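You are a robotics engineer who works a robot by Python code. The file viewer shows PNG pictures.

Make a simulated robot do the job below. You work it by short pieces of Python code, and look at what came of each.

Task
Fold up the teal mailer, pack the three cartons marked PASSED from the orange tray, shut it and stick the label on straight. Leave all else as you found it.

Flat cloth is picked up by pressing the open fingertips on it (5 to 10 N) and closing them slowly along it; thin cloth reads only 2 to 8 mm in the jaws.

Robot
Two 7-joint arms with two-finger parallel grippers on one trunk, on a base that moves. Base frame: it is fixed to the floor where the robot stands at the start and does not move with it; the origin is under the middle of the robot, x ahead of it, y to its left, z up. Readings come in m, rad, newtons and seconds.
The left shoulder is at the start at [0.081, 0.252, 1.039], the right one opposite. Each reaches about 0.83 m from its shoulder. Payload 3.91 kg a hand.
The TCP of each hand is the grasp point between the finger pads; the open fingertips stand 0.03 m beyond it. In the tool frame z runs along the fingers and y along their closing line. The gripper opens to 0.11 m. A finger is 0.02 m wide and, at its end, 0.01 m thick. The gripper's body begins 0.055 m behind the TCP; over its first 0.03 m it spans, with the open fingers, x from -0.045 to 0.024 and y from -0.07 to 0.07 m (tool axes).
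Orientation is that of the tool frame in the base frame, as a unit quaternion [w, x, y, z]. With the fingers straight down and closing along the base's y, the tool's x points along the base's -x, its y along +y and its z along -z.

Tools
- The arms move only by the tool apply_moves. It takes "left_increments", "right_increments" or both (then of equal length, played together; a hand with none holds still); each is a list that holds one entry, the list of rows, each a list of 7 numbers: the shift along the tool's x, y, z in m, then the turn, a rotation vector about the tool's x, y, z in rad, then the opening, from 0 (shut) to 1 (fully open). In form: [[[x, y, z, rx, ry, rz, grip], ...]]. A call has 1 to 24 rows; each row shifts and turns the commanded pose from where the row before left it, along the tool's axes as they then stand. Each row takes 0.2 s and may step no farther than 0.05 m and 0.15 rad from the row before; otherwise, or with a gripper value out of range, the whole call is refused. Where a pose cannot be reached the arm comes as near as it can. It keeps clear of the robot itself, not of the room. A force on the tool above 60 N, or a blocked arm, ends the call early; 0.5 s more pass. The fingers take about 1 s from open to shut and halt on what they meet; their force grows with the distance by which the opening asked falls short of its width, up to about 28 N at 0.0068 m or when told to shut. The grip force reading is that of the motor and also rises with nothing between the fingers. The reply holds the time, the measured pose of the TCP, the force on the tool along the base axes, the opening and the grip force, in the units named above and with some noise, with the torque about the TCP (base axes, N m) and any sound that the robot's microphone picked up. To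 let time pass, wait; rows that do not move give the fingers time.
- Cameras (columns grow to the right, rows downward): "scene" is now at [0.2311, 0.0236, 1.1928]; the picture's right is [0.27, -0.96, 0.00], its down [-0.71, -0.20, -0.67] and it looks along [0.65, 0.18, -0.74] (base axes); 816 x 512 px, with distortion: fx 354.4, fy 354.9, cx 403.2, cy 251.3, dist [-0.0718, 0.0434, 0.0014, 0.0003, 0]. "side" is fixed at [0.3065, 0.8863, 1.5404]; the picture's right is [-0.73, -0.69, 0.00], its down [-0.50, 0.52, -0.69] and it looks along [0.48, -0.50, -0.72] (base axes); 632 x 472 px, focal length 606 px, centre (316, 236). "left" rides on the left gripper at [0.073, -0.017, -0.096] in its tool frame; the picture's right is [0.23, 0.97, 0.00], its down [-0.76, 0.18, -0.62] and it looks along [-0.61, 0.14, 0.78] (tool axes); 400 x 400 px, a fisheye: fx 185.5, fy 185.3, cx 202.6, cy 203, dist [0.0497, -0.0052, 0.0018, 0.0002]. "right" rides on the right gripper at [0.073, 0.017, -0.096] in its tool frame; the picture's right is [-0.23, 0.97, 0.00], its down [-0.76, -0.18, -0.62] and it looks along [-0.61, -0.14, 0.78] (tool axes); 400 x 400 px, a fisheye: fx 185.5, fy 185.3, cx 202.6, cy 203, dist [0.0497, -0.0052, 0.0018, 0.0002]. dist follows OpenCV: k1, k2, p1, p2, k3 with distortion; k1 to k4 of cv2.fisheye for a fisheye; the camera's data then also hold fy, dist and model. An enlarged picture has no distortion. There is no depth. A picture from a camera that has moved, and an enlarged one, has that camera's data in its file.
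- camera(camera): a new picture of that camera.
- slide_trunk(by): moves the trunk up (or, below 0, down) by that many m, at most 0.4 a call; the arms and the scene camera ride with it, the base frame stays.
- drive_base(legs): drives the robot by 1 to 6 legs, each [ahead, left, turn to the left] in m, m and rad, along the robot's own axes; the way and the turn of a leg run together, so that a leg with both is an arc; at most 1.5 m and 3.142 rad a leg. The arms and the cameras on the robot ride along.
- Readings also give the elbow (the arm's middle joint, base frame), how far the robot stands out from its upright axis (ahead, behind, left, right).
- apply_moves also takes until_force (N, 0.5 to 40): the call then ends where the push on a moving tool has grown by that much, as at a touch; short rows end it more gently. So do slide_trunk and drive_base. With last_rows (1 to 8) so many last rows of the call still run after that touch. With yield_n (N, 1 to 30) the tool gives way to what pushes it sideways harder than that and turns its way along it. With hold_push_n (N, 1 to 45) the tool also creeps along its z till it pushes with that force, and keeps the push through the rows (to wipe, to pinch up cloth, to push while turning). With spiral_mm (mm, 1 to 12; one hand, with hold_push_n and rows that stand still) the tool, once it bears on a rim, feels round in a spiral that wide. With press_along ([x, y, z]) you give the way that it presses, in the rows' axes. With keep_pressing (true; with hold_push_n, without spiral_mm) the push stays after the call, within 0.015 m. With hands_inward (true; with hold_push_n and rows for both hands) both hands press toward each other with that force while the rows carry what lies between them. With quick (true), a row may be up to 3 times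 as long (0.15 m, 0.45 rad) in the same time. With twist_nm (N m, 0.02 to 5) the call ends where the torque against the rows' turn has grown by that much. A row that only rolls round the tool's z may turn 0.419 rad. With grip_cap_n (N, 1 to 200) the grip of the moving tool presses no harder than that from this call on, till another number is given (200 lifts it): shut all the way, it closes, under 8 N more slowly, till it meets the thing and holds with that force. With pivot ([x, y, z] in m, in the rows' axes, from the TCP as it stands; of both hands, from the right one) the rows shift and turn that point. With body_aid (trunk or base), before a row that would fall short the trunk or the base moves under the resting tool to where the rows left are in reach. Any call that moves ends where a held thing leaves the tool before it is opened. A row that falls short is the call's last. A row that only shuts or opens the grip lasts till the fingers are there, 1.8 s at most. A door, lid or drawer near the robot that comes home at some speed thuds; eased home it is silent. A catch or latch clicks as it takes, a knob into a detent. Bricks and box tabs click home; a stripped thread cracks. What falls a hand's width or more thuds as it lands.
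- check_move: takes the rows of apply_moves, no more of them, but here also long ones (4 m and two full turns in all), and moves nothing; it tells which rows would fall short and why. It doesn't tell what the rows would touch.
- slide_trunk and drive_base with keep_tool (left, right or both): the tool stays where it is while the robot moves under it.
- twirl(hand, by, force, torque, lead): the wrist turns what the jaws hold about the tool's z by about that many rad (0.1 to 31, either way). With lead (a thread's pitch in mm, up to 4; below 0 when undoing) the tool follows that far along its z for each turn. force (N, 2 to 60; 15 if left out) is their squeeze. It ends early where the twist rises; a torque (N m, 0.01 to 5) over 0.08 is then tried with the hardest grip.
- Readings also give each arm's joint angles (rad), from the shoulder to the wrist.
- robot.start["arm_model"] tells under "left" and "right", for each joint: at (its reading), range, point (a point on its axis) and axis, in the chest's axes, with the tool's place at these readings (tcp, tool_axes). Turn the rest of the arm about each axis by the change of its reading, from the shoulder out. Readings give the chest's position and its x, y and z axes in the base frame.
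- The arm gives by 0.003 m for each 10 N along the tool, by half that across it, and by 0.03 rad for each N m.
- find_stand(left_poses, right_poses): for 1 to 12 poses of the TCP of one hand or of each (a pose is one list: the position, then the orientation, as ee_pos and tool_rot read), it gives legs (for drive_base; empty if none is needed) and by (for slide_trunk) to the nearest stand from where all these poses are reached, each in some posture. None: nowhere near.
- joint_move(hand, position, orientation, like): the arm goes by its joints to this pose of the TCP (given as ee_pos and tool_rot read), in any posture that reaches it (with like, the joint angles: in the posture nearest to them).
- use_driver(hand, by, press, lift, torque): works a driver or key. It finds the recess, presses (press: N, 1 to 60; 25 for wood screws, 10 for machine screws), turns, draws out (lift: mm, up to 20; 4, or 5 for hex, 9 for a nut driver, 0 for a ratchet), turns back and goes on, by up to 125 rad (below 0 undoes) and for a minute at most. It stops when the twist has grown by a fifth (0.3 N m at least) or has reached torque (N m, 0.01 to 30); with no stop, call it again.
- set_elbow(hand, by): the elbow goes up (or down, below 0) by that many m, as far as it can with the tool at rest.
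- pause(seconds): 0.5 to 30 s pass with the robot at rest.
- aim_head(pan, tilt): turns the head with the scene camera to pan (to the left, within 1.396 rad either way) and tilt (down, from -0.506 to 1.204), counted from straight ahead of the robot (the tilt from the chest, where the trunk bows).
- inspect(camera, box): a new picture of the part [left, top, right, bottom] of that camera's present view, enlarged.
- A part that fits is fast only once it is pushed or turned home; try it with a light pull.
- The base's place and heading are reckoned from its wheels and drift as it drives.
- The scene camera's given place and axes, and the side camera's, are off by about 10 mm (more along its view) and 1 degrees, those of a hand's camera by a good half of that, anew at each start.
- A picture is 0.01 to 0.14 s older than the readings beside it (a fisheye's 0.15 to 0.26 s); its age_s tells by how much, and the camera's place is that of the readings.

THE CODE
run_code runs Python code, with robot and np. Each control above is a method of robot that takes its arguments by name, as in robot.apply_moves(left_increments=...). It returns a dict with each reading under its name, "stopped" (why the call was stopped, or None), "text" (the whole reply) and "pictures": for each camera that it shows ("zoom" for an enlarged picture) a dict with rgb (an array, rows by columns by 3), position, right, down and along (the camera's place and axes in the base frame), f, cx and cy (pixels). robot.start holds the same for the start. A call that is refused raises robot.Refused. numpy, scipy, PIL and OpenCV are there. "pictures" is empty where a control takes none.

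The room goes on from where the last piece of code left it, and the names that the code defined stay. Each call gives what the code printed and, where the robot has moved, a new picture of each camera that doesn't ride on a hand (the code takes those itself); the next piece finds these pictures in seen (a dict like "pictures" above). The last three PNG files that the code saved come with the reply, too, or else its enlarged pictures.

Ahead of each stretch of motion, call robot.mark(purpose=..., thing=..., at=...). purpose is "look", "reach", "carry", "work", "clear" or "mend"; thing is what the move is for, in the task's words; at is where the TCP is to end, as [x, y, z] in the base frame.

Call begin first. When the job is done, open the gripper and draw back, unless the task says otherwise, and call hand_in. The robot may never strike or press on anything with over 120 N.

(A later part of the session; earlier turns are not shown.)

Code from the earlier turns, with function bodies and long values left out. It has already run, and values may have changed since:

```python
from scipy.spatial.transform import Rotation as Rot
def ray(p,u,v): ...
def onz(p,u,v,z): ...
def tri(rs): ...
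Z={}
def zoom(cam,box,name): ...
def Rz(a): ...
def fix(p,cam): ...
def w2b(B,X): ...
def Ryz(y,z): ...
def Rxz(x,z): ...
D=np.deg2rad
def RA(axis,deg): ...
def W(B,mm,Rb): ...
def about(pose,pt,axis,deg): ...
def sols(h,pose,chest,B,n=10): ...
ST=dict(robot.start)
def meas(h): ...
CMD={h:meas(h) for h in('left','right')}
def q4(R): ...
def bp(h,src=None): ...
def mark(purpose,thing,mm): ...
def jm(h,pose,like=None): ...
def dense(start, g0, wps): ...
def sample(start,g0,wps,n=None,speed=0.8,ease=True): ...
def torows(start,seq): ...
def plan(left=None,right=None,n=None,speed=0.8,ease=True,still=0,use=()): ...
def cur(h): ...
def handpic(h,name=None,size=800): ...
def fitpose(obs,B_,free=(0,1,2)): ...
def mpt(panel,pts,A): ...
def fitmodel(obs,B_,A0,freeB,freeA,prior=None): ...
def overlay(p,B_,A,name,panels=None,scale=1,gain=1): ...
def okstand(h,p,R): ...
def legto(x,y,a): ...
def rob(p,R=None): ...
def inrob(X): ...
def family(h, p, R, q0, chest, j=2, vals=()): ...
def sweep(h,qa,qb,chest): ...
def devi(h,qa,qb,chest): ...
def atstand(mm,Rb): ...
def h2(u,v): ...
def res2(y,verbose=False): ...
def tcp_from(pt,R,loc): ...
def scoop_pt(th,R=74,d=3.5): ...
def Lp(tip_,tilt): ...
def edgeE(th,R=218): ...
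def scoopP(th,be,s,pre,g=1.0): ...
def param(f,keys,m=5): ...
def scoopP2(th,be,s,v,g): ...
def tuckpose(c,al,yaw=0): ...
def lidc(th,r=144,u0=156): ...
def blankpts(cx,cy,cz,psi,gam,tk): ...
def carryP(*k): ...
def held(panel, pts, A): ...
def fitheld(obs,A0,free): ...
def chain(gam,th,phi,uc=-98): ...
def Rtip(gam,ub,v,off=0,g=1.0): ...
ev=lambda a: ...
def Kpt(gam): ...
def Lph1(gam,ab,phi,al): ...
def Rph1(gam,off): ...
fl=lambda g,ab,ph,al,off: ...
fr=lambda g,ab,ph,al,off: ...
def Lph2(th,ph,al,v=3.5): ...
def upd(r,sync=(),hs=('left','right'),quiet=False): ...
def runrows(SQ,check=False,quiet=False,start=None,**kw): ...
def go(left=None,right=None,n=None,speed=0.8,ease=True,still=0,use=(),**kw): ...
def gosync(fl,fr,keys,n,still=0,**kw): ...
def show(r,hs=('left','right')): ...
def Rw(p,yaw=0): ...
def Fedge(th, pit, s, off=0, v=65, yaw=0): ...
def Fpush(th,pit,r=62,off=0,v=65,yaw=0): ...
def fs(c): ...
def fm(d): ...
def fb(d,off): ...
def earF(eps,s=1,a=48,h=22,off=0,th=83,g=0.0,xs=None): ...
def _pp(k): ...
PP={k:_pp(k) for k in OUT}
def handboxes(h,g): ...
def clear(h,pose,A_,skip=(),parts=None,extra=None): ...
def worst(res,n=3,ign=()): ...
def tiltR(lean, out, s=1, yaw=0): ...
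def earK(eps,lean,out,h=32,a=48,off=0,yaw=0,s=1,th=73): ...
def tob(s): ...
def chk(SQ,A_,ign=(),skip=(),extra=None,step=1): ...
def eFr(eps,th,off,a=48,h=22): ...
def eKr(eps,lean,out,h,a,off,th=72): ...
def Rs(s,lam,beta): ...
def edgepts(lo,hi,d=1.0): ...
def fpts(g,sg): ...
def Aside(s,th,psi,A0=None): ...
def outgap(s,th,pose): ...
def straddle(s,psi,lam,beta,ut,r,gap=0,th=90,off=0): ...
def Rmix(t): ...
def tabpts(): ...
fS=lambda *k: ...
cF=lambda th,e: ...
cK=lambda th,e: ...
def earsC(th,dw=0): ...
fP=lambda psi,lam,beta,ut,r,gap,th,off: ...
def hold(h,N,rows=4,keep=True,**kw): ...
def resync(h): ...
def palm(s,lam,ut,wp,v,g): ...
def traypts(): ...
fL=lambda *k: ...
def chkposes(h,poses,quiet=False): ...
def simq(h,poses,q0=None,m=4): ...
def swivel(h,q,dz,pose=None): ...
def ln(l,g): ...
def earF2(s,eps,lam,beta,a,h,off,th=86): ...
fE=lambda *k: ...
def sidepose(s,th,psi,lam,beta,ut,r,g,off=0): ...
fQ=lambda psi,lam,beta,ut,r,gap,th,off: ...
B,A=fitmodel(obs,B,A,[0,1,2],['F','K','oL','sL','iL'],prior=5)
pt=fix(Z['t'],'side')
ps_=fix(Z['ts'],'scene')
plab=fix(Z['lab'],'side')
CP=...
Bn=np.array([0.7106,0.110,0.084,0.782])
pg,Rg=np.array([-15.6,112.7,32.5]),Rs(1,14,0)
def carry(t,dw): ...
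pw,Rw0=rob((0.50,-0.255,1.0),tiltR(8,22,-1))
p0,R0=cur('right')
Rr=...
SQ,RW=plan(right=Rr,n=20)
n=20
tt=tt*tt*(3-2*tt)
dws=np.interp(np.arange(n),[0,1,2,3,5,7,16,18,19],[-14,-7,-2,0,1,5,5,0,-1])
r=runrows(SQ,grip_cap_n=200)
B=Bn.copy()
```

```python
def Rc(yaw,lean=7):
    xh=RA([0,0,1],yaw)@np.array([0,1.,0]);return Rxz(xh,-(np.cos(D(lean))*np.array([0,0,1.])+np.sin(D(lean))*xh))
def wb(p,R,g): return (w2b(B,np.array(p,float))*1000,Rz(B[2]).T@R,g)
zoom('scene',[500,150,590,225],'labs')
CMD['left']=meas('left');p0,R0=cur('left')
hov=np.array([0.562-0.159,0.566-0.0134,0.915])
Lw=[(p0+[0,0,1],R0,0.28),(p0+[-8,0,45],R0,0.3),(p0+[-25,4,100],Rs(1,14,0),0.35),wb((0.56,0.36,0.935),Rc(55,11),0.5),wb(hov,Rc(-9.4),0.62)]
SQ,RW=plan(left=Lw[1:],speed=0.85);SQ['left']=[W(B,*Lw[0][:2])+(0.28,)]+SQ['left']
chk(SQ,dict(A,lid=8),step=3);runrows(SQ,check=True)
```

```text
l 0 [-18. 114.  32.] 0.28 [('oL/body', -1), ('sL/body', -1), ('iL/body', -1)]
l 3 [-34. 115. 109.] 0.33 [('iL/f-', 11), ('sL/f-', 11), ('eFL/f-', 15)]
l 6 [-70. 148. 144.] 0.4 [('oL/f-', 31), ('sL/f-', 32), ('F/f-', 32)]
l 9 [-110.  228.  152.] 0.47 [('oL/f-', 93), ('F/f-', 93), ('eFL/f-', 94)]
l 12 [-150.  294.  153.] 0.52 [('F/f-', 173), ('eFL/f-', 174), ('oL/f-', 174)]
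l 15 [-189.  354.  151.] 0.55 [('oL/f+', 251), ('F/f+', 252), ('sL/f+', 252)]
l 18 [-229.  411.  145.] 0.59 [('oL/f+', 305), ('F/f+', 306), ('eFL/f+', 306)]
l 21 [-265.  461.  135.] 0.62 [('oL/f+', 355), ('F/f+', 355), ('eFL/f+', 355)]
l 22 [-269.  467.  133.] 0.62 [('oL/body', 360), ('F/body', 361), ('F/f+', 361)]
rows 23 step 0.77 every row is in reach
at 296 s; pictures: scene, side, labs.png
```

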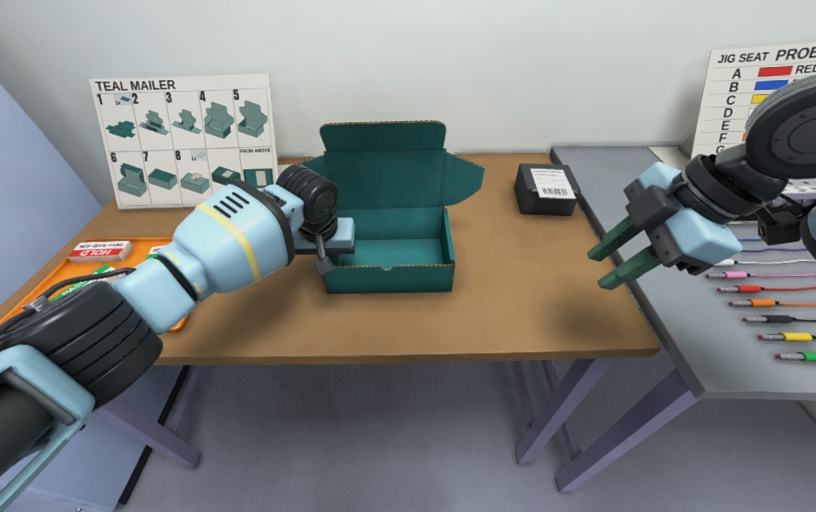

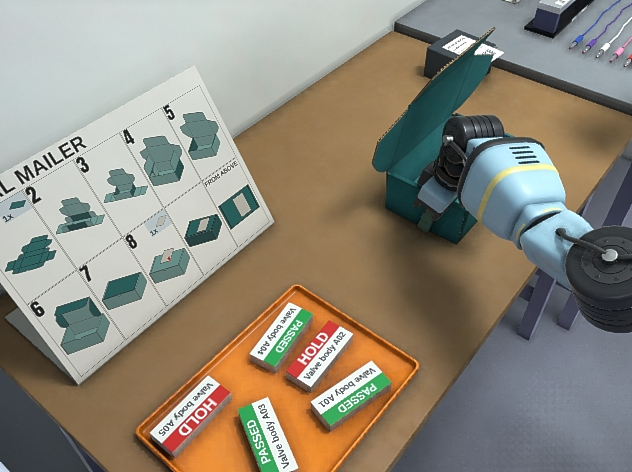

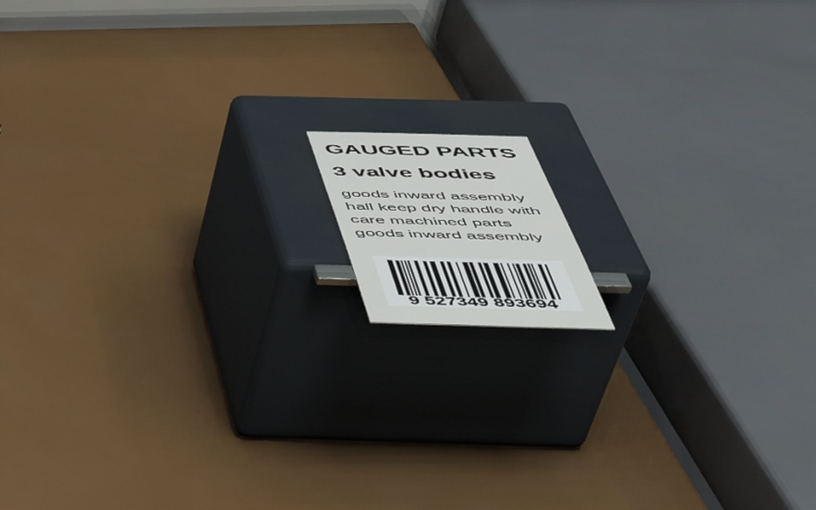

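```python
pls=fix(Z['labs'],'scene')
LAB=[]
for a,b in[((223,194),(306,131)),((324,132),(527,137)),((547,223),(615,330)),((448,292),(369,322))]:
    X,e=tri([ray(plab,*a),ray(pls,*b)]);LAB.append(X);print(X.round(4),np.round(e,4))
LAB=np.array(LAB);print(np.linalg.norm(LAB-np.roll(LAB,1,0),axis=1))
X,e=tri([ray(plab,383,283),ray(pls,316,279)]);print('bar',X.round(4),e)
robot.mark(purpose='reach',thing='PASSED carton A01',at=[0.562,0.568,0.816])
r=runrows(SQ)
zoom('scene',[0,225,235,340],'ts');zoom('scene',[290,110,500,300],'c');zoom('side',[360,20,540,250],'s')
```

```text
[ 0.9695 -0.1977  0.8555] [0.0004 0.0004]
[ 0.9695 -0.2736  0.8552] [0.0007 0.0007]
[ 0.8564 -0.2746  0.8541] [0.0005 0.0005]
[ 0.8563 -0.1984  0.8541] [0.0006 0.0006]
[0.1132 0.0759 0.1131 0.0762]
bar [ 0.8798 -0.186   0.854 ] [0.0005046498757495334, 0.0005046498757495649]
rows 23 t 301.3 stopped: None
  left uvw [-270.9  467.1  131.2] z [-0.02 -0.12 -0.99] y [ 0.97 -0.24  0.01] F [ 0.2 -0.2 -0.2] M [-0.01 -0.02 -0.01] w 0.0676 gf 0.1 q [ 1.44  1.44 -1.02  1.75  1.61 -1.52 -1.53]
at 301 s; pictures: scene, side, ts.png, c.png, s.png
```

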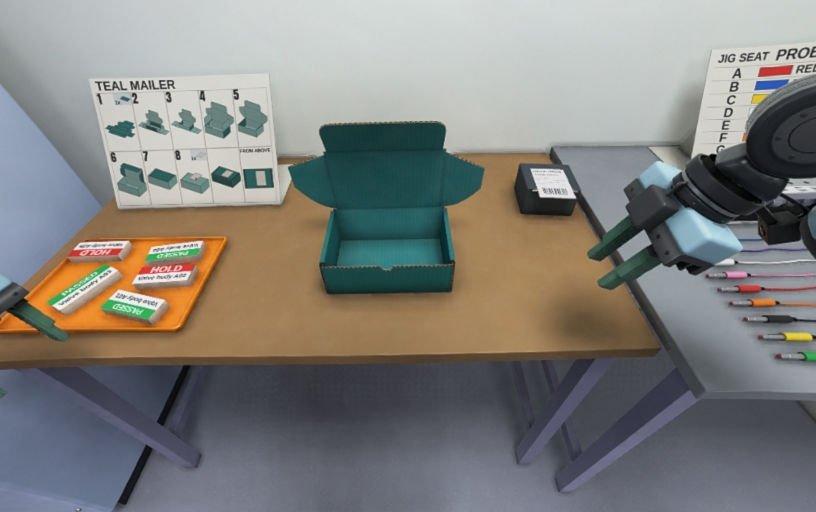

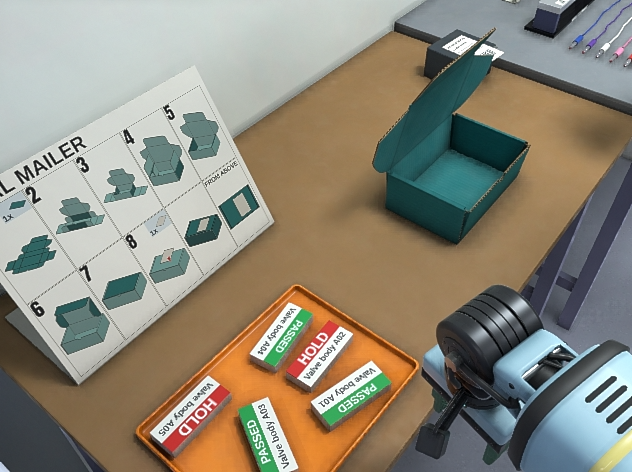

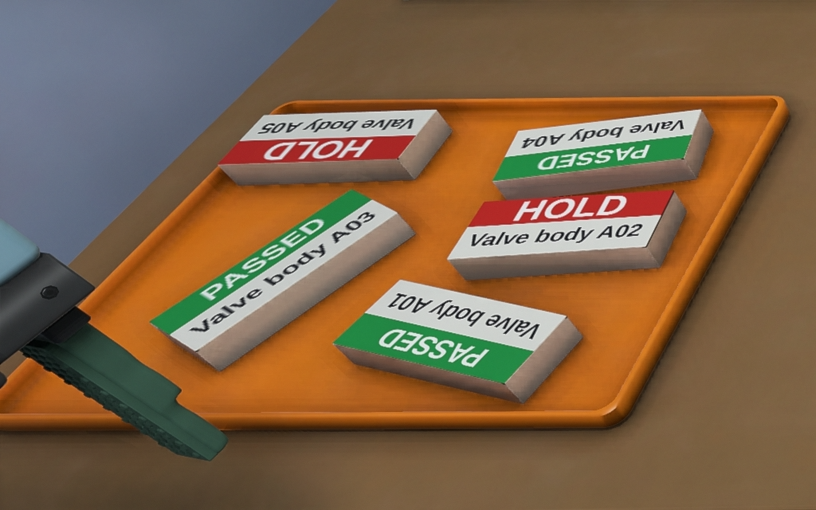

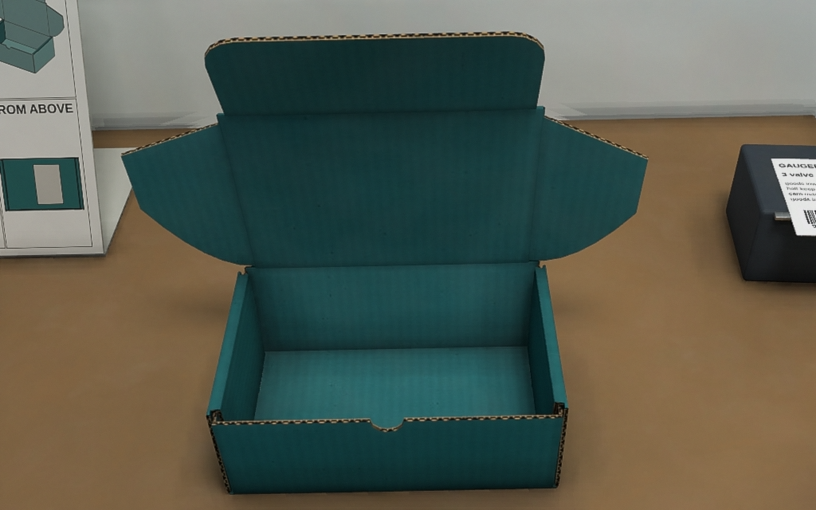

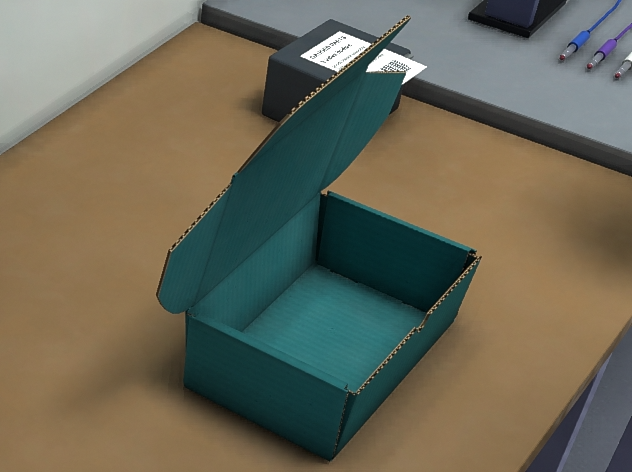

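```python
ps_=fix(Z['ts'],'scene');pc=fix(Z['c'],'scene');psd=fix(Z['s'],'side')
SC={'A01':[(399,280),(567,315),(503,386),(333,341)],'A02':[(484,201),(675,190),(646,246),(447,259)],'A04':[(517,131),(702,110),(682,160),(492,181)]}
CT={}
for k in CP:
    P=[tri([ray(pt,*a),ray(ps_,*b)]) for a,b in zip(CP[k],SC[k])];X=np.array([p[0] for p in P]);CT[k]=X
    print(k,X.round(4).tolist(),np.round([p[1][0] for p in P],4))
CT['A03']=np.array([onz(ps_,*a,0.8005) for a in[(150,321),(353,189),(397,212),(197,352)]])
CT['A05']=np.array([onz(ps_,*a,0.8005) for a in[(263,115),(435,109),(397,158),(219,164)]])
def cpose(X):
    d=(X[0]-X[1]+X[3]-X[2])/2;return X.mean(0),np.degrees(np.arctan2(-d[0],d[1])),np.linalg.norm(d),np.linalg.norm((X[0]-X[3]+X[1]-X[2])/2)
for k in CT: print(k,[np.round(a,4) for a in cpose(CT[k])])
print('bottom',tri([ray(pt,421,388),ray(ps_,349,358)]),tri([ray(pt,380,305),ray(ps_,466,280)]))
obs=[(pc,'oR',(-75,-116,-1.5),(558,487)),(pc,'oL',(-75,116,-1.5),(228,492)),(pc,'F',(-155,113,-1.5),(214,423)),(pc,'F',(-155,-113,-1.5),(562,416)),(pc,'K',(156,113,-1.5),(246,266)),(pc,'K',(156,-113,-1.5),(543,261)),(pc,'lid',(300,105,-1.5),(218,114)),(pc,'lid',(300,-105,-1.5),(544,107)),(pc,'dL',(268,176.5,-1.5),(123,155)),(pc,'dR',(268,-176.5,-1.5),(647,158)),(pc,'tuck',(376,82,-1.5),(228,40)),(pc,'tuck',(376,-82,-1.5),(523,33)),
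(psd,'oL',(-75,116,-1.5),(333,459)),(psd,'oL',(75,116,-1.5),(185,386)),(psd,'F',(-155,113,-1.5),(356,395)),(psd,'F',(-155,-113,-1.5),(479,258)),(psd,'dL',(268,176.5,-1.5),(170,252)),(psd,'dR',(268,-176.5,-1.5),(405,73)),(psd,'lid',(300,105,-1.5),(233,178)),(psd,'K',(156,-113,-1.5),(323,192))]
B,A=fitmodel(obs,B,A,[0,1,2],['F','K','lid','tuck','dL','dR'],prior=20);overlay(psd,B,A,'ov')
```

```text
A01 [[0.5904, 0.6186, 0.8001], [0.5735, 0.5118, 0.7999], [0.5296, 0.5187, 0.7997], [0.5484, 0.6252, 0.8002]] [0.0011 0.0006 0.0017 0.0007]
A02 [[0.6492, 0.609, 0.7997], [0.6648, 0.5006, 0.8005], [0.6223, 0.4943, 0.8009], [0.6067, 0.6017, 0.8002]] [0.0001 0.0004 0.0008 0.0013]
A04 [[0.7072, 0.6244, 0.8013], [0.733, 0.5189, 0.8011], [0.6904, 0.5101, 0.7996], [0.6655, 0.6145, 0.7998]] [0.0013 0.0011 0.0008 0.0005]
A01 [array([0.5605, 0.5686, 0.8   ]), np.float64(-9.524), np.float64(0.1082), np.float64(0.0435)]
A02 [array([0.6358, 0.5514, 0.8003]), np.float64(8.233), np.float64(0.109), np.float64(0.043)]
A04 [array([0.699 , 0.567 , 0.8004]), np.float64(13.5679), np.float64(0.108), np.float64(0.0432)]
A03 [array([0.5944, 0.6925, 0.8005]), np.float64(68.6336), np.float64(0.1077), np.float64(0.0435)]
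A05 [array([0.6944, 0.7397, 0.8005]), np.float64(6.5567), np.float64(0.1067), np.float64(0.0436)]
bottom (array([0.5477, 0.626 , 0.7854]), [0.0002219642041129758, 0.00022196420411292738]) (array([0.6071, 0.6014, 0.782 ]), [0.0016227814764857898, 0.0016227814764854967])
B [0.7089 0.1105 0.0898 0.782 ] {'F': 85.0, 'K': 84.3, 'lid': 15.9, 'tuck': 20.0, 'dL': -0.5, 'dR': 11.3} sd [0.    0.    0.002 0.422 0.555 0.751 0.653 0.631 0.71 ] res [[-1, 1], [1, 1], [-2, -1], [1, 0], [0, 0], [-3, -1], [0, -1], [1, 0], [-1, -2], [2, 0], [0, 0], [-5, 1], [-1, 2], [0, -2], [1, -2], [2, -3], [2, -2], [2, -2], [2, -3], [-2, -3]]
at 301 s; pictures: ov.png
```

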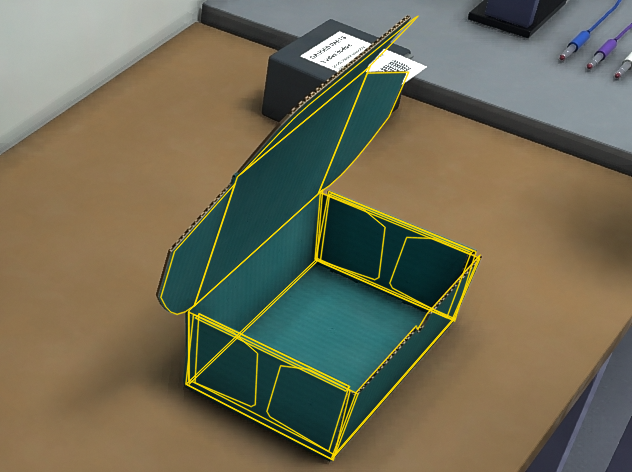

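```python
robot.mark(purpose='reach',thing='PASSED carton A01',at=[0.5605,0.5686,0.915])
r=robot.drive_base(legs=[[0.16,0,0]]);upd(r,('left','right'));print(r['robot x, y, heading'],r['left_ee_pos'],r['right_ee_pos'])
handpic('left');Z['sc']=robot.camera(camera='scene')['pictures']['scene']
zoom('scene',[250,130,530,400],'c')
```

```text
t 303.1 stopped: None
  left uvw [-111.9  470.5  131.7] z [-0.02 -0.12 -0.99] y [ 0.97 -0.24  0.01] F [0.3 0.4 0.2] M [ 0.01  0.03 -0.01] w 0.0676 gf 0.1 q [ 1.44  1.44 -1.02  1.75  1.61 -1.52 -1.53]
  right uvw [ -42.9 -286.5  214.8] z [ 0.13  0.37 -0.92] y [-0.99  0.03 -0.13] F [-0.7  0.2  0.1] M [-0.01  0.01  0.04] w 0.0331 gf 0.2 q [ 1.48  0.94 -0.73  1.92  1.54 -1.65 -0.71]
[0.1743, 0.0317, 0.09] [0.5552, 0.5691, 0.9137] [0.6918, -0.1787, 0.9968]
at 303 s; pictures: scene, side, left.png, c.png
```

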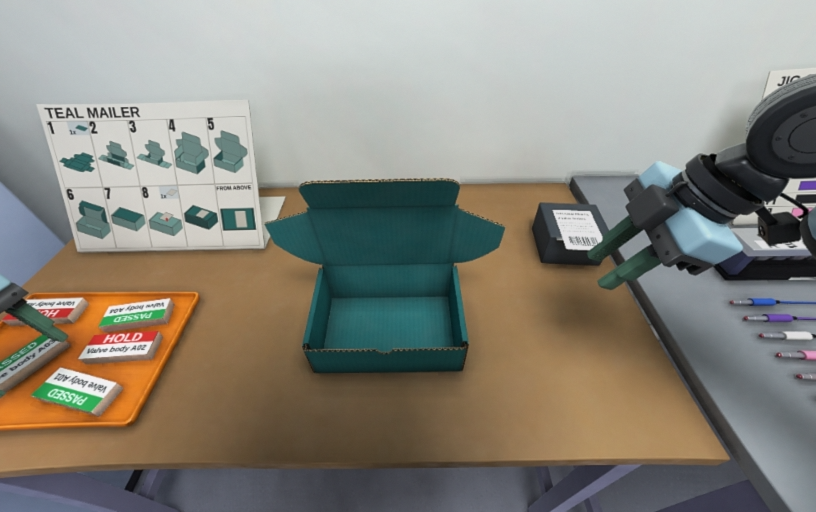

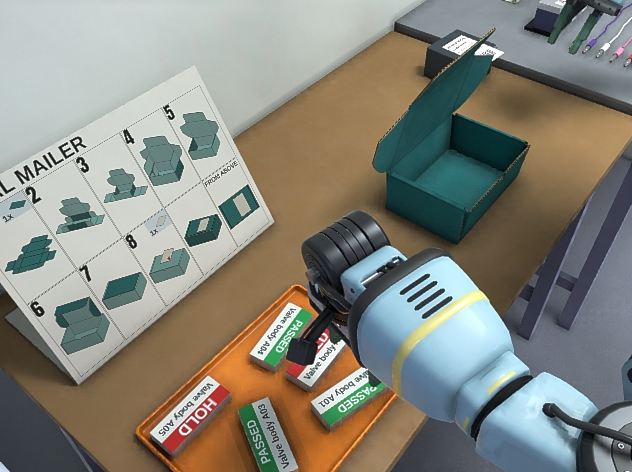

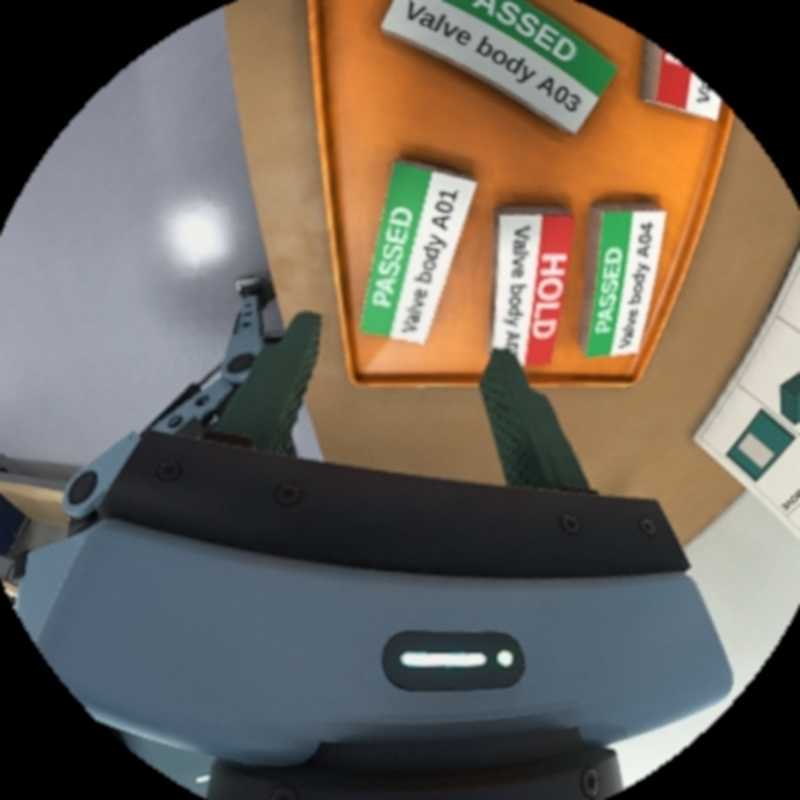

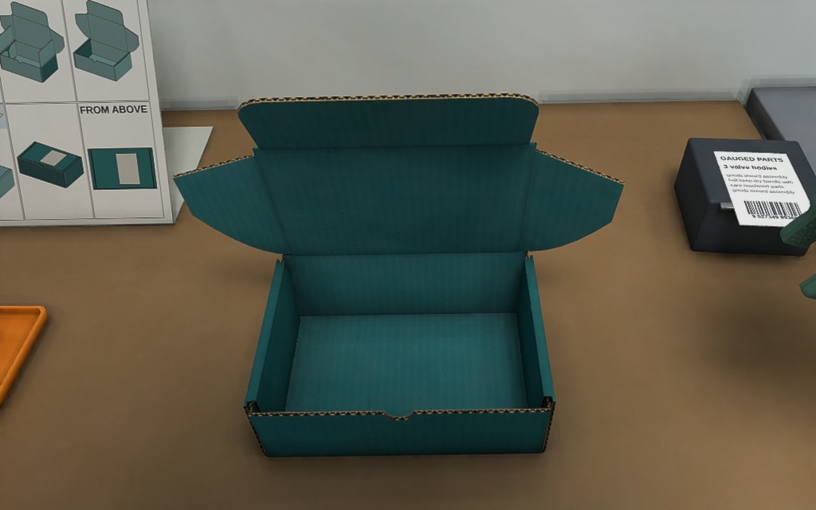

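```python
zoom('scene',[10,280,210,430],'ts')
pl=fix(Z['left'],'left');pc=fix(Z['c'],'scene')
HL={'A01':[(476,182),(423,343),(360,330),(396,160)],'A04':[(666,211),(636,354),(585,357),(602,210)]}
for k in HL:
    X=np.array([onz(pl,*h2(*a),0.8005) for a in HL[k]]);print(k,'hand',[np.round(a,4) for a in cpose(X)],'before',cpose(CT[k])[0].round(4))
obs=[(pc,'oR',(-75,-116,-1.5),(545,452)),(pc,'oL',(-75,116,-1.5),(266,456)),(pc,'F',(-155,113,-1.5),(249,414)),(pc,'F',(-155,-113,-1.5),(550,409)),(pc,'K',(156,113,-1.5),(282,255)),(pc,'K',(156,-113,-1.5),(529,252)),(pc,'lid',(300,105,-1.5),(254,149)),(pc,'lid',(300,-105,-1.5),(537,144)),(pc,'dL',(268,176.5,-1.5),(175,177)),(pc,'dR',(268,-176.5,-1.5),(623,183))]
Bd,_=fitmodel(obs,B,A,[0,1,2],[],prior=20);print(Bd-B)
print([(onz(pc,*a,z)-X).round(4) for a,X,z in zip([(714,152),(787,153),(741,226)],LAB[[0,1,3]],LAB[[0,1,3],2])])
```

```text
A01 hand [array([0.5588, 0.5696, 0.8005]), np.float64(-9.6374), np.float64(0.1067), np.float64(0.042)] before [0.5605 0.5686 0.8   ]
A04 hand [array([0.6955, 0.5687, 0.8005]), np.float64(13.7909), np.float64(0.1068), np.float64(0.0428)] before [0.699  0.567  0.8004]
B [0.708  0.1103 0.0943 0.782 ] {} sd [0.    0.    0.002] res [[-1, 2], [1, 1], [-1, 0], [2, 1], [1, -1], [-1, -2], [0, -1], [0, -2], [-2, -1], [2, 0]]
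[-0.0008 -0.0002  0.0045  0.    ]
[array([-0.0007,  0.0004,  0.    ]), array([ 0.003 , -0.0012,  0.    ]), array([-0.0013, -0.0009,  0.    ])]
at 303 s; pictures: ts.png
```

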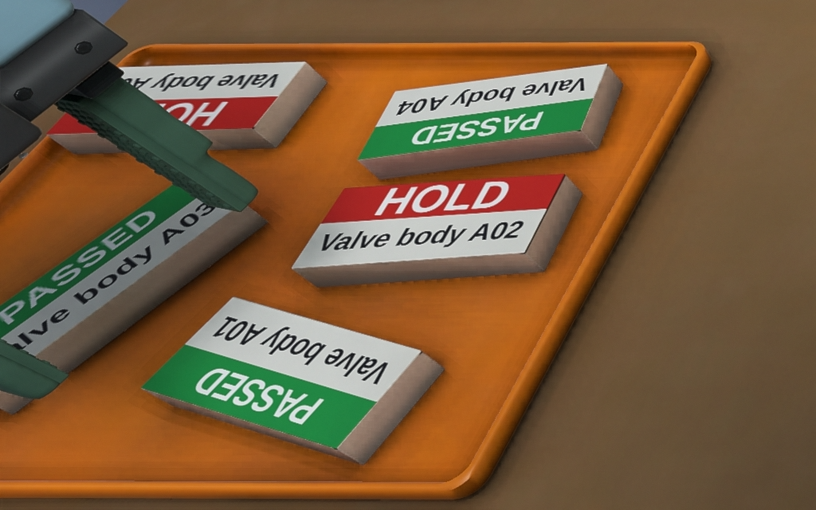

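```python
B=np.array([0.708,0.1103,0.092,0.782])
def cgrasp(k,d=(-0.0015,0.0005),c=None):
    c0,yaw,_,_=cpose(CT[k]);c0=c0+[d[0],d[1],0] if c is None else np.array(c);R=Rc(yaw,11);xh=RA([0,0,1],yaw)@np.array([0,1.,0])
    tip=np.array([c0[0],c0[1],0.7885])+0.010*xh;return tip-0.03*R[:,2],R,yaw
pg,Rg,yw=cgrasp('A01');print(pg)
robot.mark(purpose='reach',thing='PASSED carton A01',at=[float(a) for a in pg])
r=go(left=[wb(pg+[0,0.001,0.04],Rg,0.56),wb(pg,Rg,0.55)],n=7)
r=runrows({'left':[(pg,Rg,0.0)]},grip_cap_n=20)
handpic('left')
```

```text
[0.5616 0.5846 0.8179]
rows 7 t 304.8 stopped: None
  left uvw [-101.8  485.1   36.4] z [-0.05 -0.19 -0.98] y [ 0.97 -0.26 -0.  ] F [ 0.6 -0.1 -0.6] M [-0.01  0.01 -0.01] w 0.0611 gf 0.1 q [ 1.3   1.35 -1.08  1.54  1.62 -1.35 -1.7 ]
rows 1 t 306.5 stopped: None
  left uvw [-102.8  484.3   35.8] z [-0.05 -0.19 -0.98] y [ 0.97 -0.26 -0.  ] F [0.3 0.3 0.4] M [ 0.03 -0.01 -0.02] w 0.0433 gf 18.5 q [ 1.29  1.35 -1.08  1.55  1.62 -1.35 -1.7 ]
at 307 s; pictures: scene, side, left.png
```

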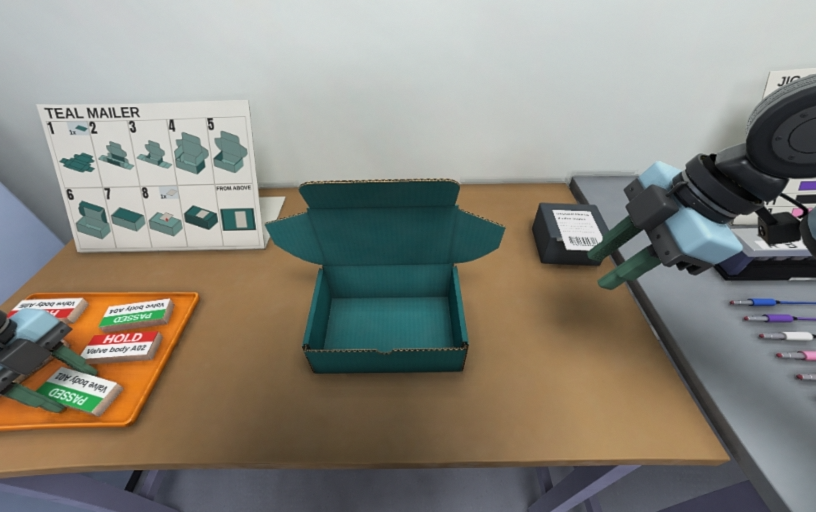

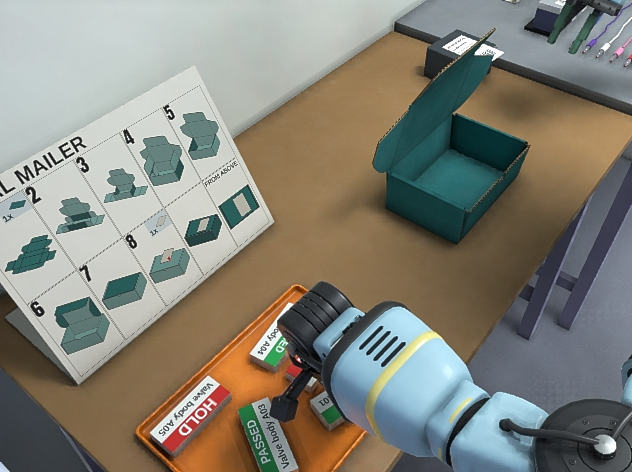

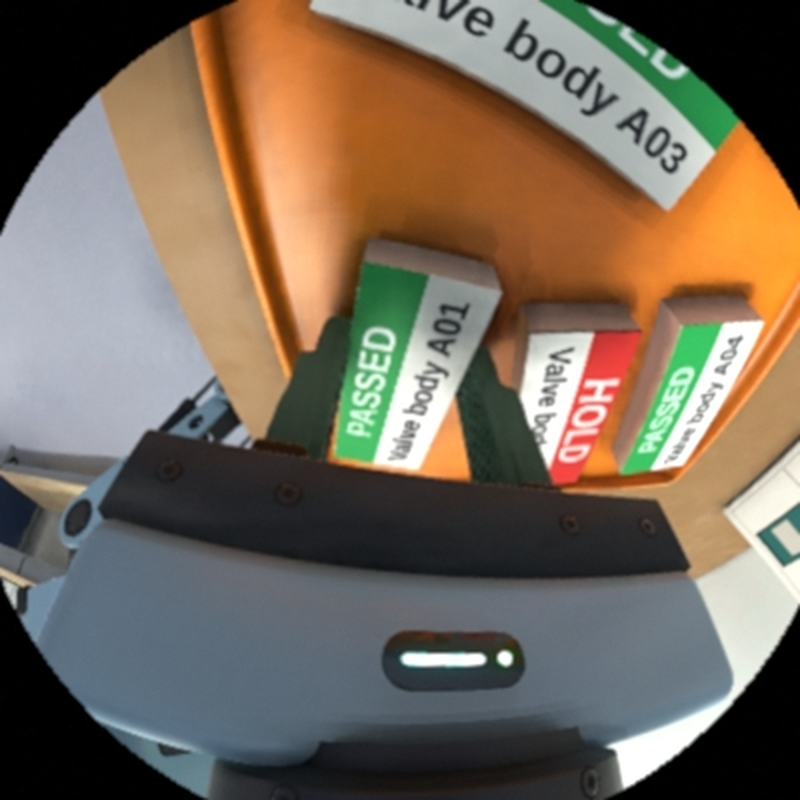

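```python
RP=Rs(1,11,0)
def carrypath(v):
    p0,R0=cur('left');d=Rot.from_matrix(RP@R0.T).as_rotvec();Rm_=lambda t:Rot.from_rotvec(d*t).as_matrix()@R0
    up=p0+[0,0,45];mid=np.array([(p0[0]-40)/2-5,(p0[1]+160)/2,140])
    return [(up,Rm_(0.02),0),(mid,Rm_(0.42),0),((-36,max(150,v+90),153),Rm_(0.85),0),((-26,v+14,146),RP,0),((-19,v,105),RP,0),((-16,v,60),RP,0),((-15.7,v,36.3),RP,0)]
CB=edgepts((-64,-21.7,0),(44,21.7,19.5),6)
def cartonclear(pose):
    # carton points (level when the hand leans 11 deg) against the box panels
    p,R=pose[0],pose[1];Rl=R@RP.T;tip=p+30*R[:,2];Q=(CB*[-1,1,1]-[0,0,7])@Rl.T+tip
    return sorted([(round(np.min(np.linalg.norm(mpt(k,PP[k],A)[:,None]-Q[None],axis=2))),k) for k in('F','K','lid','tuck','dL','sL','sR','iL','iR')])[:2]
Lw=carrypath(-61);SQ,RW=plan(left=Lw,speed=0.8)
for i,s in enumerate(SQ['left']):
    if i>=12: p=tob(s);p=(p[0],p[1],0.394);print(i,p[0].round(0),worst(clear('left',p,A),3),cartonclear(p))
runrows(SQ,check=True)
```

```text
12 [-55. 240. 149.] [('oL/f-', 97), ('sL/f-', 97), ('eFL/f-', 101)] [(70, 'dL'), (72, 'sL')]
13 [-49. 219. 151.] [('oL/f-', 79), ('sL/f-', 79), ('eFL/f-', 82)] [(56, 'dL'), (58, 'sL')]
14 [-44. 196. 152.] [('sL/f-', 62), ('oL/f-', 62), ('eFL/f-', 65)] [(45, 'dL'), (46, 'sL')]
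15 [-39. 172. 153.] [('sL/f-', 48), ('oL/f-', 48), ('eFL/f-', 51)] [(38, 'sL'), (39, 'dL')]
16 [-36. 146. 153.] [('sL/f-', 40), ('oL/f-', 40), ('iL/f-', 41)] [(35, 'dL'), (36, 'iL')]
17 [-33. 113. 153.] [('tuck/box', 33), ('tuck/wrist', 35), ('sL/f-', 43)] [(33, 'dL'), (35, 'lid')]
18 [-32.  75. 152.] [('tuck/box', 26), ('tuck/wrist', 29), ('sL/f+', 39)] [(32, 'lid'), (36, 'iL')]
19 [-32.  35. 151.] [('tuck/box', 24), ('tuck/wrist', 28), ('tuck/body', 45)] [(32, 'lid'), (37, 'F')]
20 [-31.  -3. 150.] [('tuck/box', 25), ('tuck/wrist', 28), ('tuck/body', 48)] [(32, 'lid'), (36, 'F')]
21 [-29. -32. 148.] [('tuck/box', 25), ('tuck/wrist', 26), ('tuck/body', 49)] [(31, 'lid'), (35, 'F')]
22 [-25. -51. 143.] [('tuck/wrist', 23), ('tuck/box', 24), ('sR/f-', 40)] [(29, 'lid'), (33, 'F')]
23 [-19. -61. 107.] [('iR/f-', 15), ('sR/f-', 15), ('eFR/f-', 19)] [(23, 'F'), (27, 'iR')]
24 [-16. -61.  73.] [('iR/f-2', 10), ('sR/f-2', 10), ('eFR/f-2', 14)] [(23, 'F'), (25, 'K')]
25 [-16. -61.  48.] [('iR/f-2', 10), ('sR/f-2', 10), ('iR/clamp-', 13)] [(21, 'F'), (22, 'K')]
26 [-16. -61.  36.] [('oR/body', 4), ('sR/body', 4), ('iR/body', 4)] [(20, 'F'), (20, 'K')]
rows 27 step 0.8 every row is in reach
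at 307 s; pictures: scene, side
```

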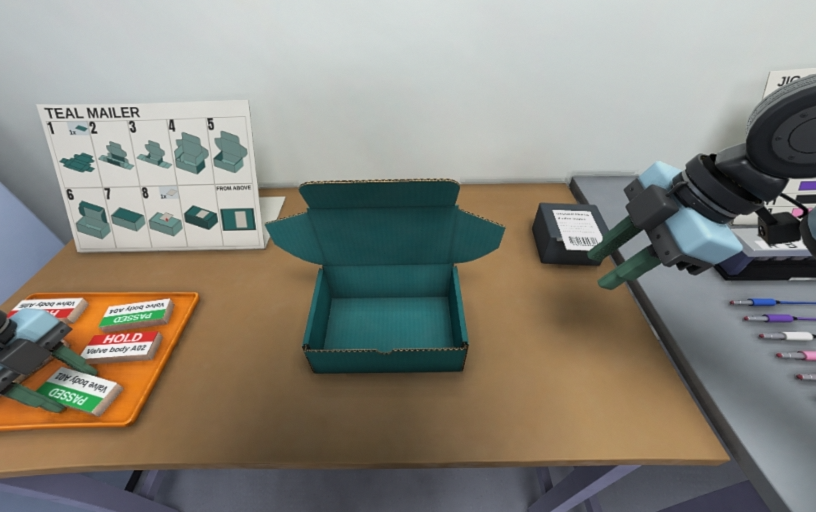

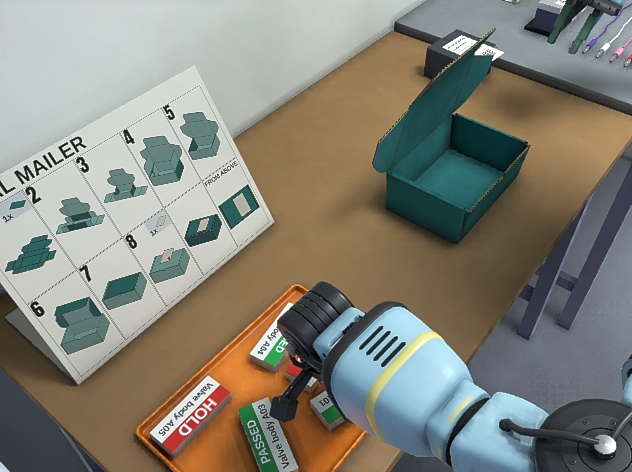

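```python
SQ,RW=plan(left=Lw,n=24);print(len(SQ['left']))
mark('carry','PASSED carton A01',Lw[-1][0])
r=runrows(SQ)
handpic('left');zoom('side',[380,60,560,250],'s')
```

```text
24
rows 24 t 311.7 stopped: None
  left uvw [-16.8 -58.9  35.3] z [ 0.2   0.   -0.98] y [0.01 1.   0.  ] F [-0.1 -0.3 -0.6] M [0.02 0.03 0.02] w 0.0433 gf 18.6 q [ 1.59  0.09 -1.39  1.42  0.92 -1.57  1.26]
at 312 s; pictures: scene, side, left.png, s.png
```

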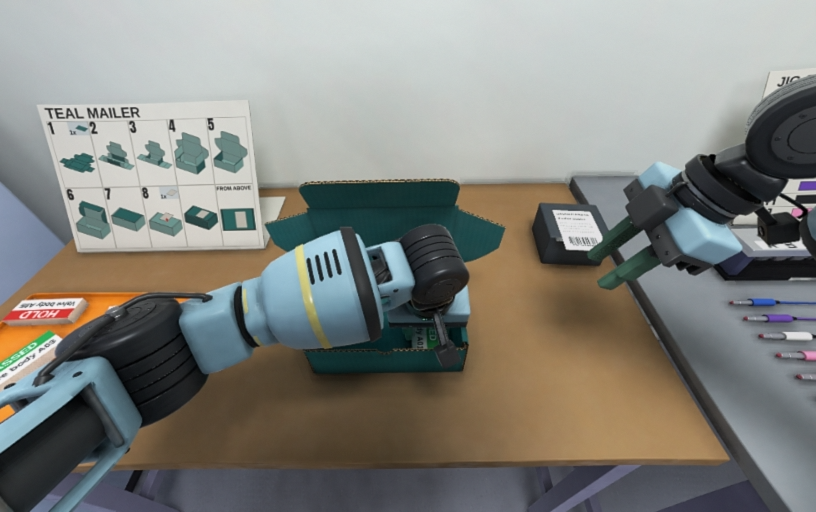

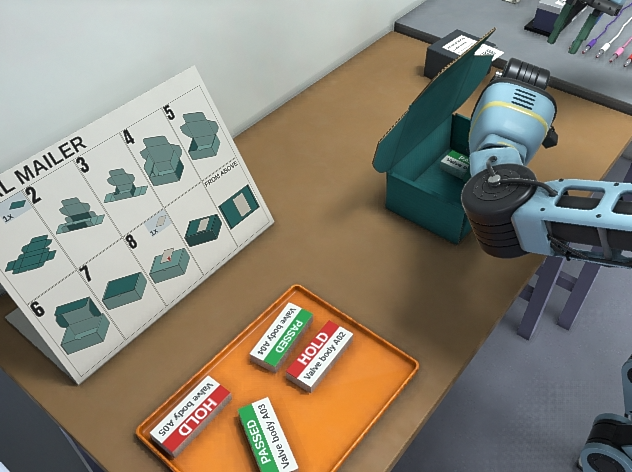

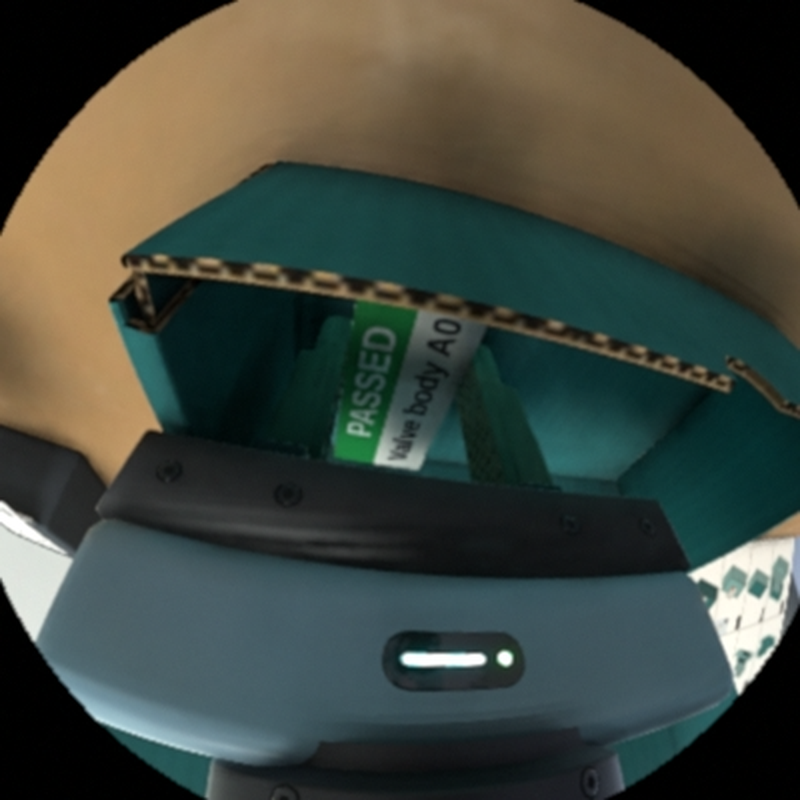

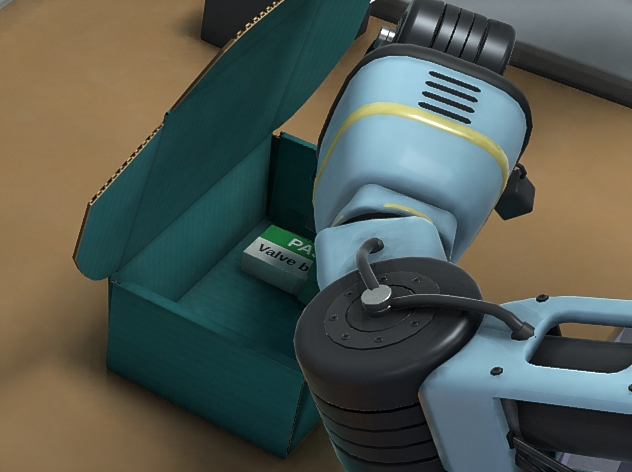

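```python
def outpath(k,g,hz=0.05):
    pg,Rg,yw=cgrasp(k);p0,R0=cur('left');e=wb(pg+[0,0,hz],Rg,g);d=Rot.from_matrix(e[1]@R0.T).as_rotvec();Rm_=lambda t:Rot.from_rotvec(d*t).as_matrix()@R0
    v=p0[1];mid=np.array([(e[0][0]-40)/2,(e[0][1]+150)/2+15,138])
    return [((p0[0]-3,v,95),R0,0.48),((-28,v+25,134),Rm_(0.03),0.48),((-40,max(150,v+100),142),Rm_(0.2),0.48),(mid,Rm_(0.65),g),e]
Lw=outpath('A04',0.48);SQ,RW=plan(left=Lw,n=22)
SQ['left']=[(CMD['left'][0]-[0,0,0.0007],CMD['left'][1],0.0),(CMD['left'][0]-[0,0,0.0007],CMD['left'][1],0.48)][1:]+SQ['left']
chk({'left':SQ['left'][:16]},A,step=2);print(Lw[-1][0])
mark('clear','PASSED carton A01',(-19,-61,95))
r=runrows({'left':[(CMD['left'][0],CMD['left'][1],0.48)]})
robot.mark(purpose='reach',thing='PASSED carton A04',at=[float(a) for a in cgrasp('A04')[0]])
r=runrows({'left':SQ['left'][1:]})
handpic('left');zoom('scene',[290,250,480,380],'c')
```

```text
l 0 [-16. -61.  36.] 0.48 [('oR/body', 3), ('sR/body', 3), ('iR/body', 3)]
l 2 [-17. -61.  66.] 0.27 [('iR/f-2', 17), ('sR/f-2', 17), ('eFR/f-2', 21)]
l 4 [-23. -51. 121.] 0.48 [('iR/f-', 23), ('sR/f-', 23), ('tuck/wrist', 26)]
l 6 [-34.   3. 138.] 0.48 [('tuck/box', 33), ('tuck/wrist', 34), ('F/f-', 46)]
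l 8 [-41.  77. 141.] 0.48 [('sL/f+', 28), ('iL/f+', 28), ('oL/f+', 28)]
l 10 [-40. 149. 142.] 0.48 [('sL/f-', 29), ('oL/f-', 29), ('iL/f-', 30)]
l 12 [-32. 207. 142.] 0.48 [('oL/f-', 61), ('sL/f-', 61), ('eFL/f-', 64)]
l 14 [-20. 262. 140.] 0.48 [('dL/box', 87), ('dL/body', 104), ('oL/f-', 112)]
l 15 [-13. 290. 139.] 0.48 [('dL/box', 103), ('dL/body', 119), ('dL/wrist', 126)]
[ 29.2709 471.748   85.9488]
rows 1 t 312.3 stopped: None
  left uvw [-16.8 -58.8  35.2] z [ 0.2   0.   -0.98] y [0.01 1.   0.  ] F [-0.6  0.2 -0.2] M [0.   0.02 0.  ] w 0.0534 gf 0.0 q [ 1.59  0.1  -1.39  1.42  0.92 -1.57  1.26]
rows 22 t 317.2 stopped: None
  left uvw [ 27.4 470.8  86.8] z [ 0.03 -0.19 -0.98] y [0.99 0.14 0.  ] F [ 0.  -0.7  0. ] M [-0.01  0.03 -0.03] w 0.0522 gf 0.1 q [ 1.63  1.01 -1.15  1.1   1.54 -1.51 -1.4 ]
at 317 s; pictures: scene, side, left.png, c.png
```

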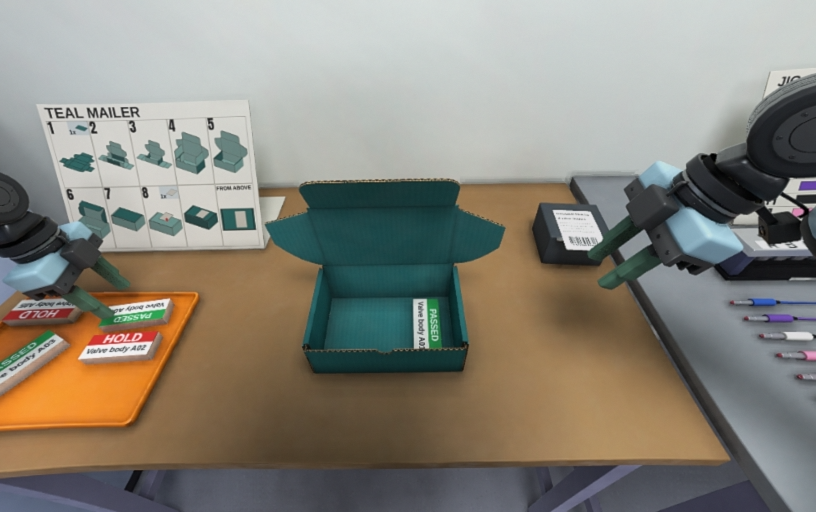

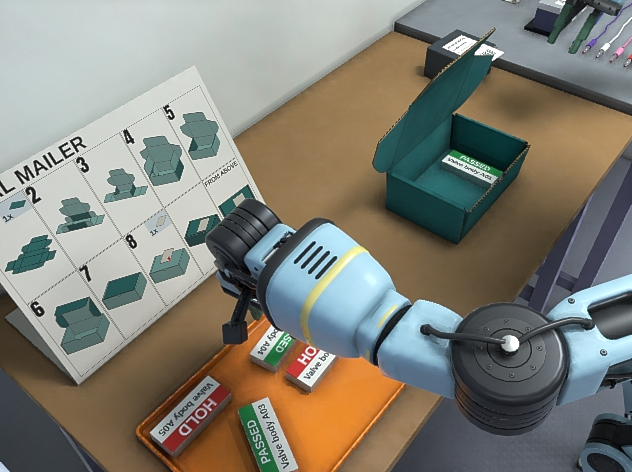

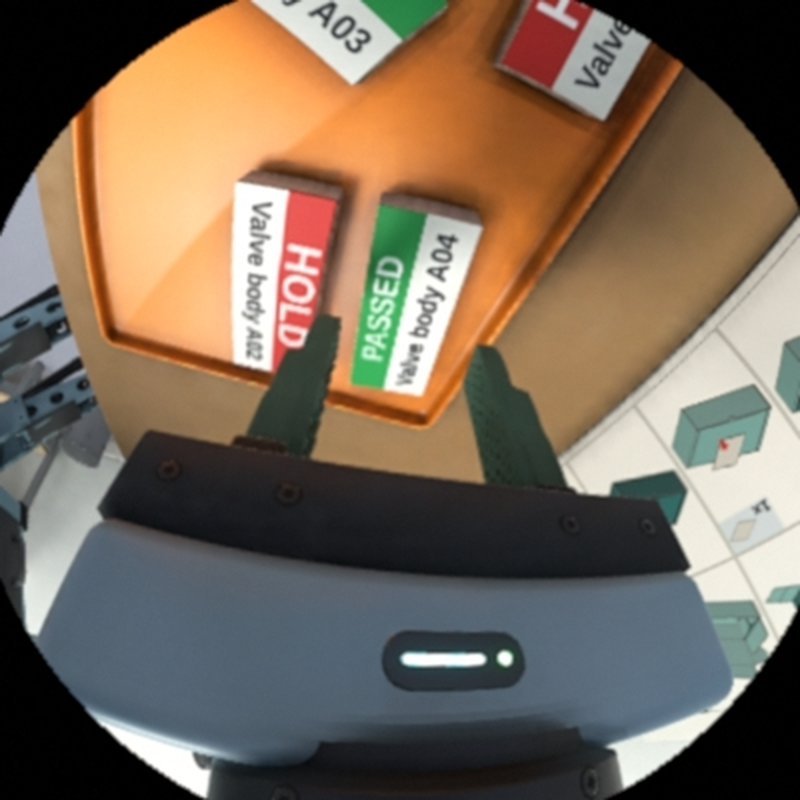

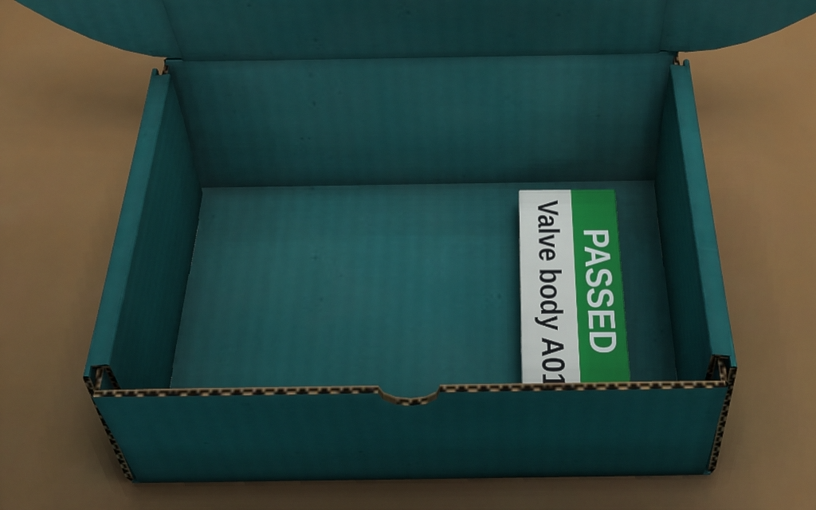

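```python
pl=fix(Z['left'],'left');pc=fix(Z['c'],'scene')
print('A01 in box',[(w2b(B,onz(pc,*a,0.8015))*1000).round(1) for a in[(519,190),(614,190)]])
X=np.array([onz(pl,*h2(*a),0.8005) for a in[(483,226),(419,395),(352,385),(380,205)]]);print([np.round(a,4) for a in cpose(X)])
Y=np.array([onz(pl,*h2(*a),0.8005) for a in[(340,199),(235,182),(233,366)]]);print(Y.round(4))
c4=cpose(X)[0];c4[:2]=(c4[:2]*2+cpose(CT['A04'])[0][:2]+[-0.0015,0.0005])/3
pg,Rg,yw=cgrasp('A04',c=c4);print(pg,ST['left_ee_pos'])
tipc=pg+0.03*Rg[:,2];print('A04 corners in tool y',((X-tipc)@Rg[:,1]*1000).round(1),'A02 corner',((Y[0]-tipc)@Rg[:,1]*1000).round(1),((CT['A02'][:2]+[-0.002,0,0]-tipc)@Rg[:,:2]*1000).round(1))
```

```text
A01 in box [array([ 53.1, -42. ,  19.5]), array([ 52.4, -85.2,  19.5])]
[array([0.6958, 0.5684, 0.8005]), np.float64(13.4535), np.float64(0.1071), np.float64(0.0416)]
[[0.6467 0.6106 0.8005]
 [0.6022 0.6022 0.8005]
 [0.6182 0.4934 0.8005]]
[0.6927 0.5834 0.8179] [0.692, 0.5816, 0.8688]
A04 corners in tool y [ 21.2  19.4 -20.6 -21.9] A02 corner -38.3 [[ 38.4 -38.2]
 [-68.8 -48.4]]
at 317 s; pictures: none, as the robot has not moved
```

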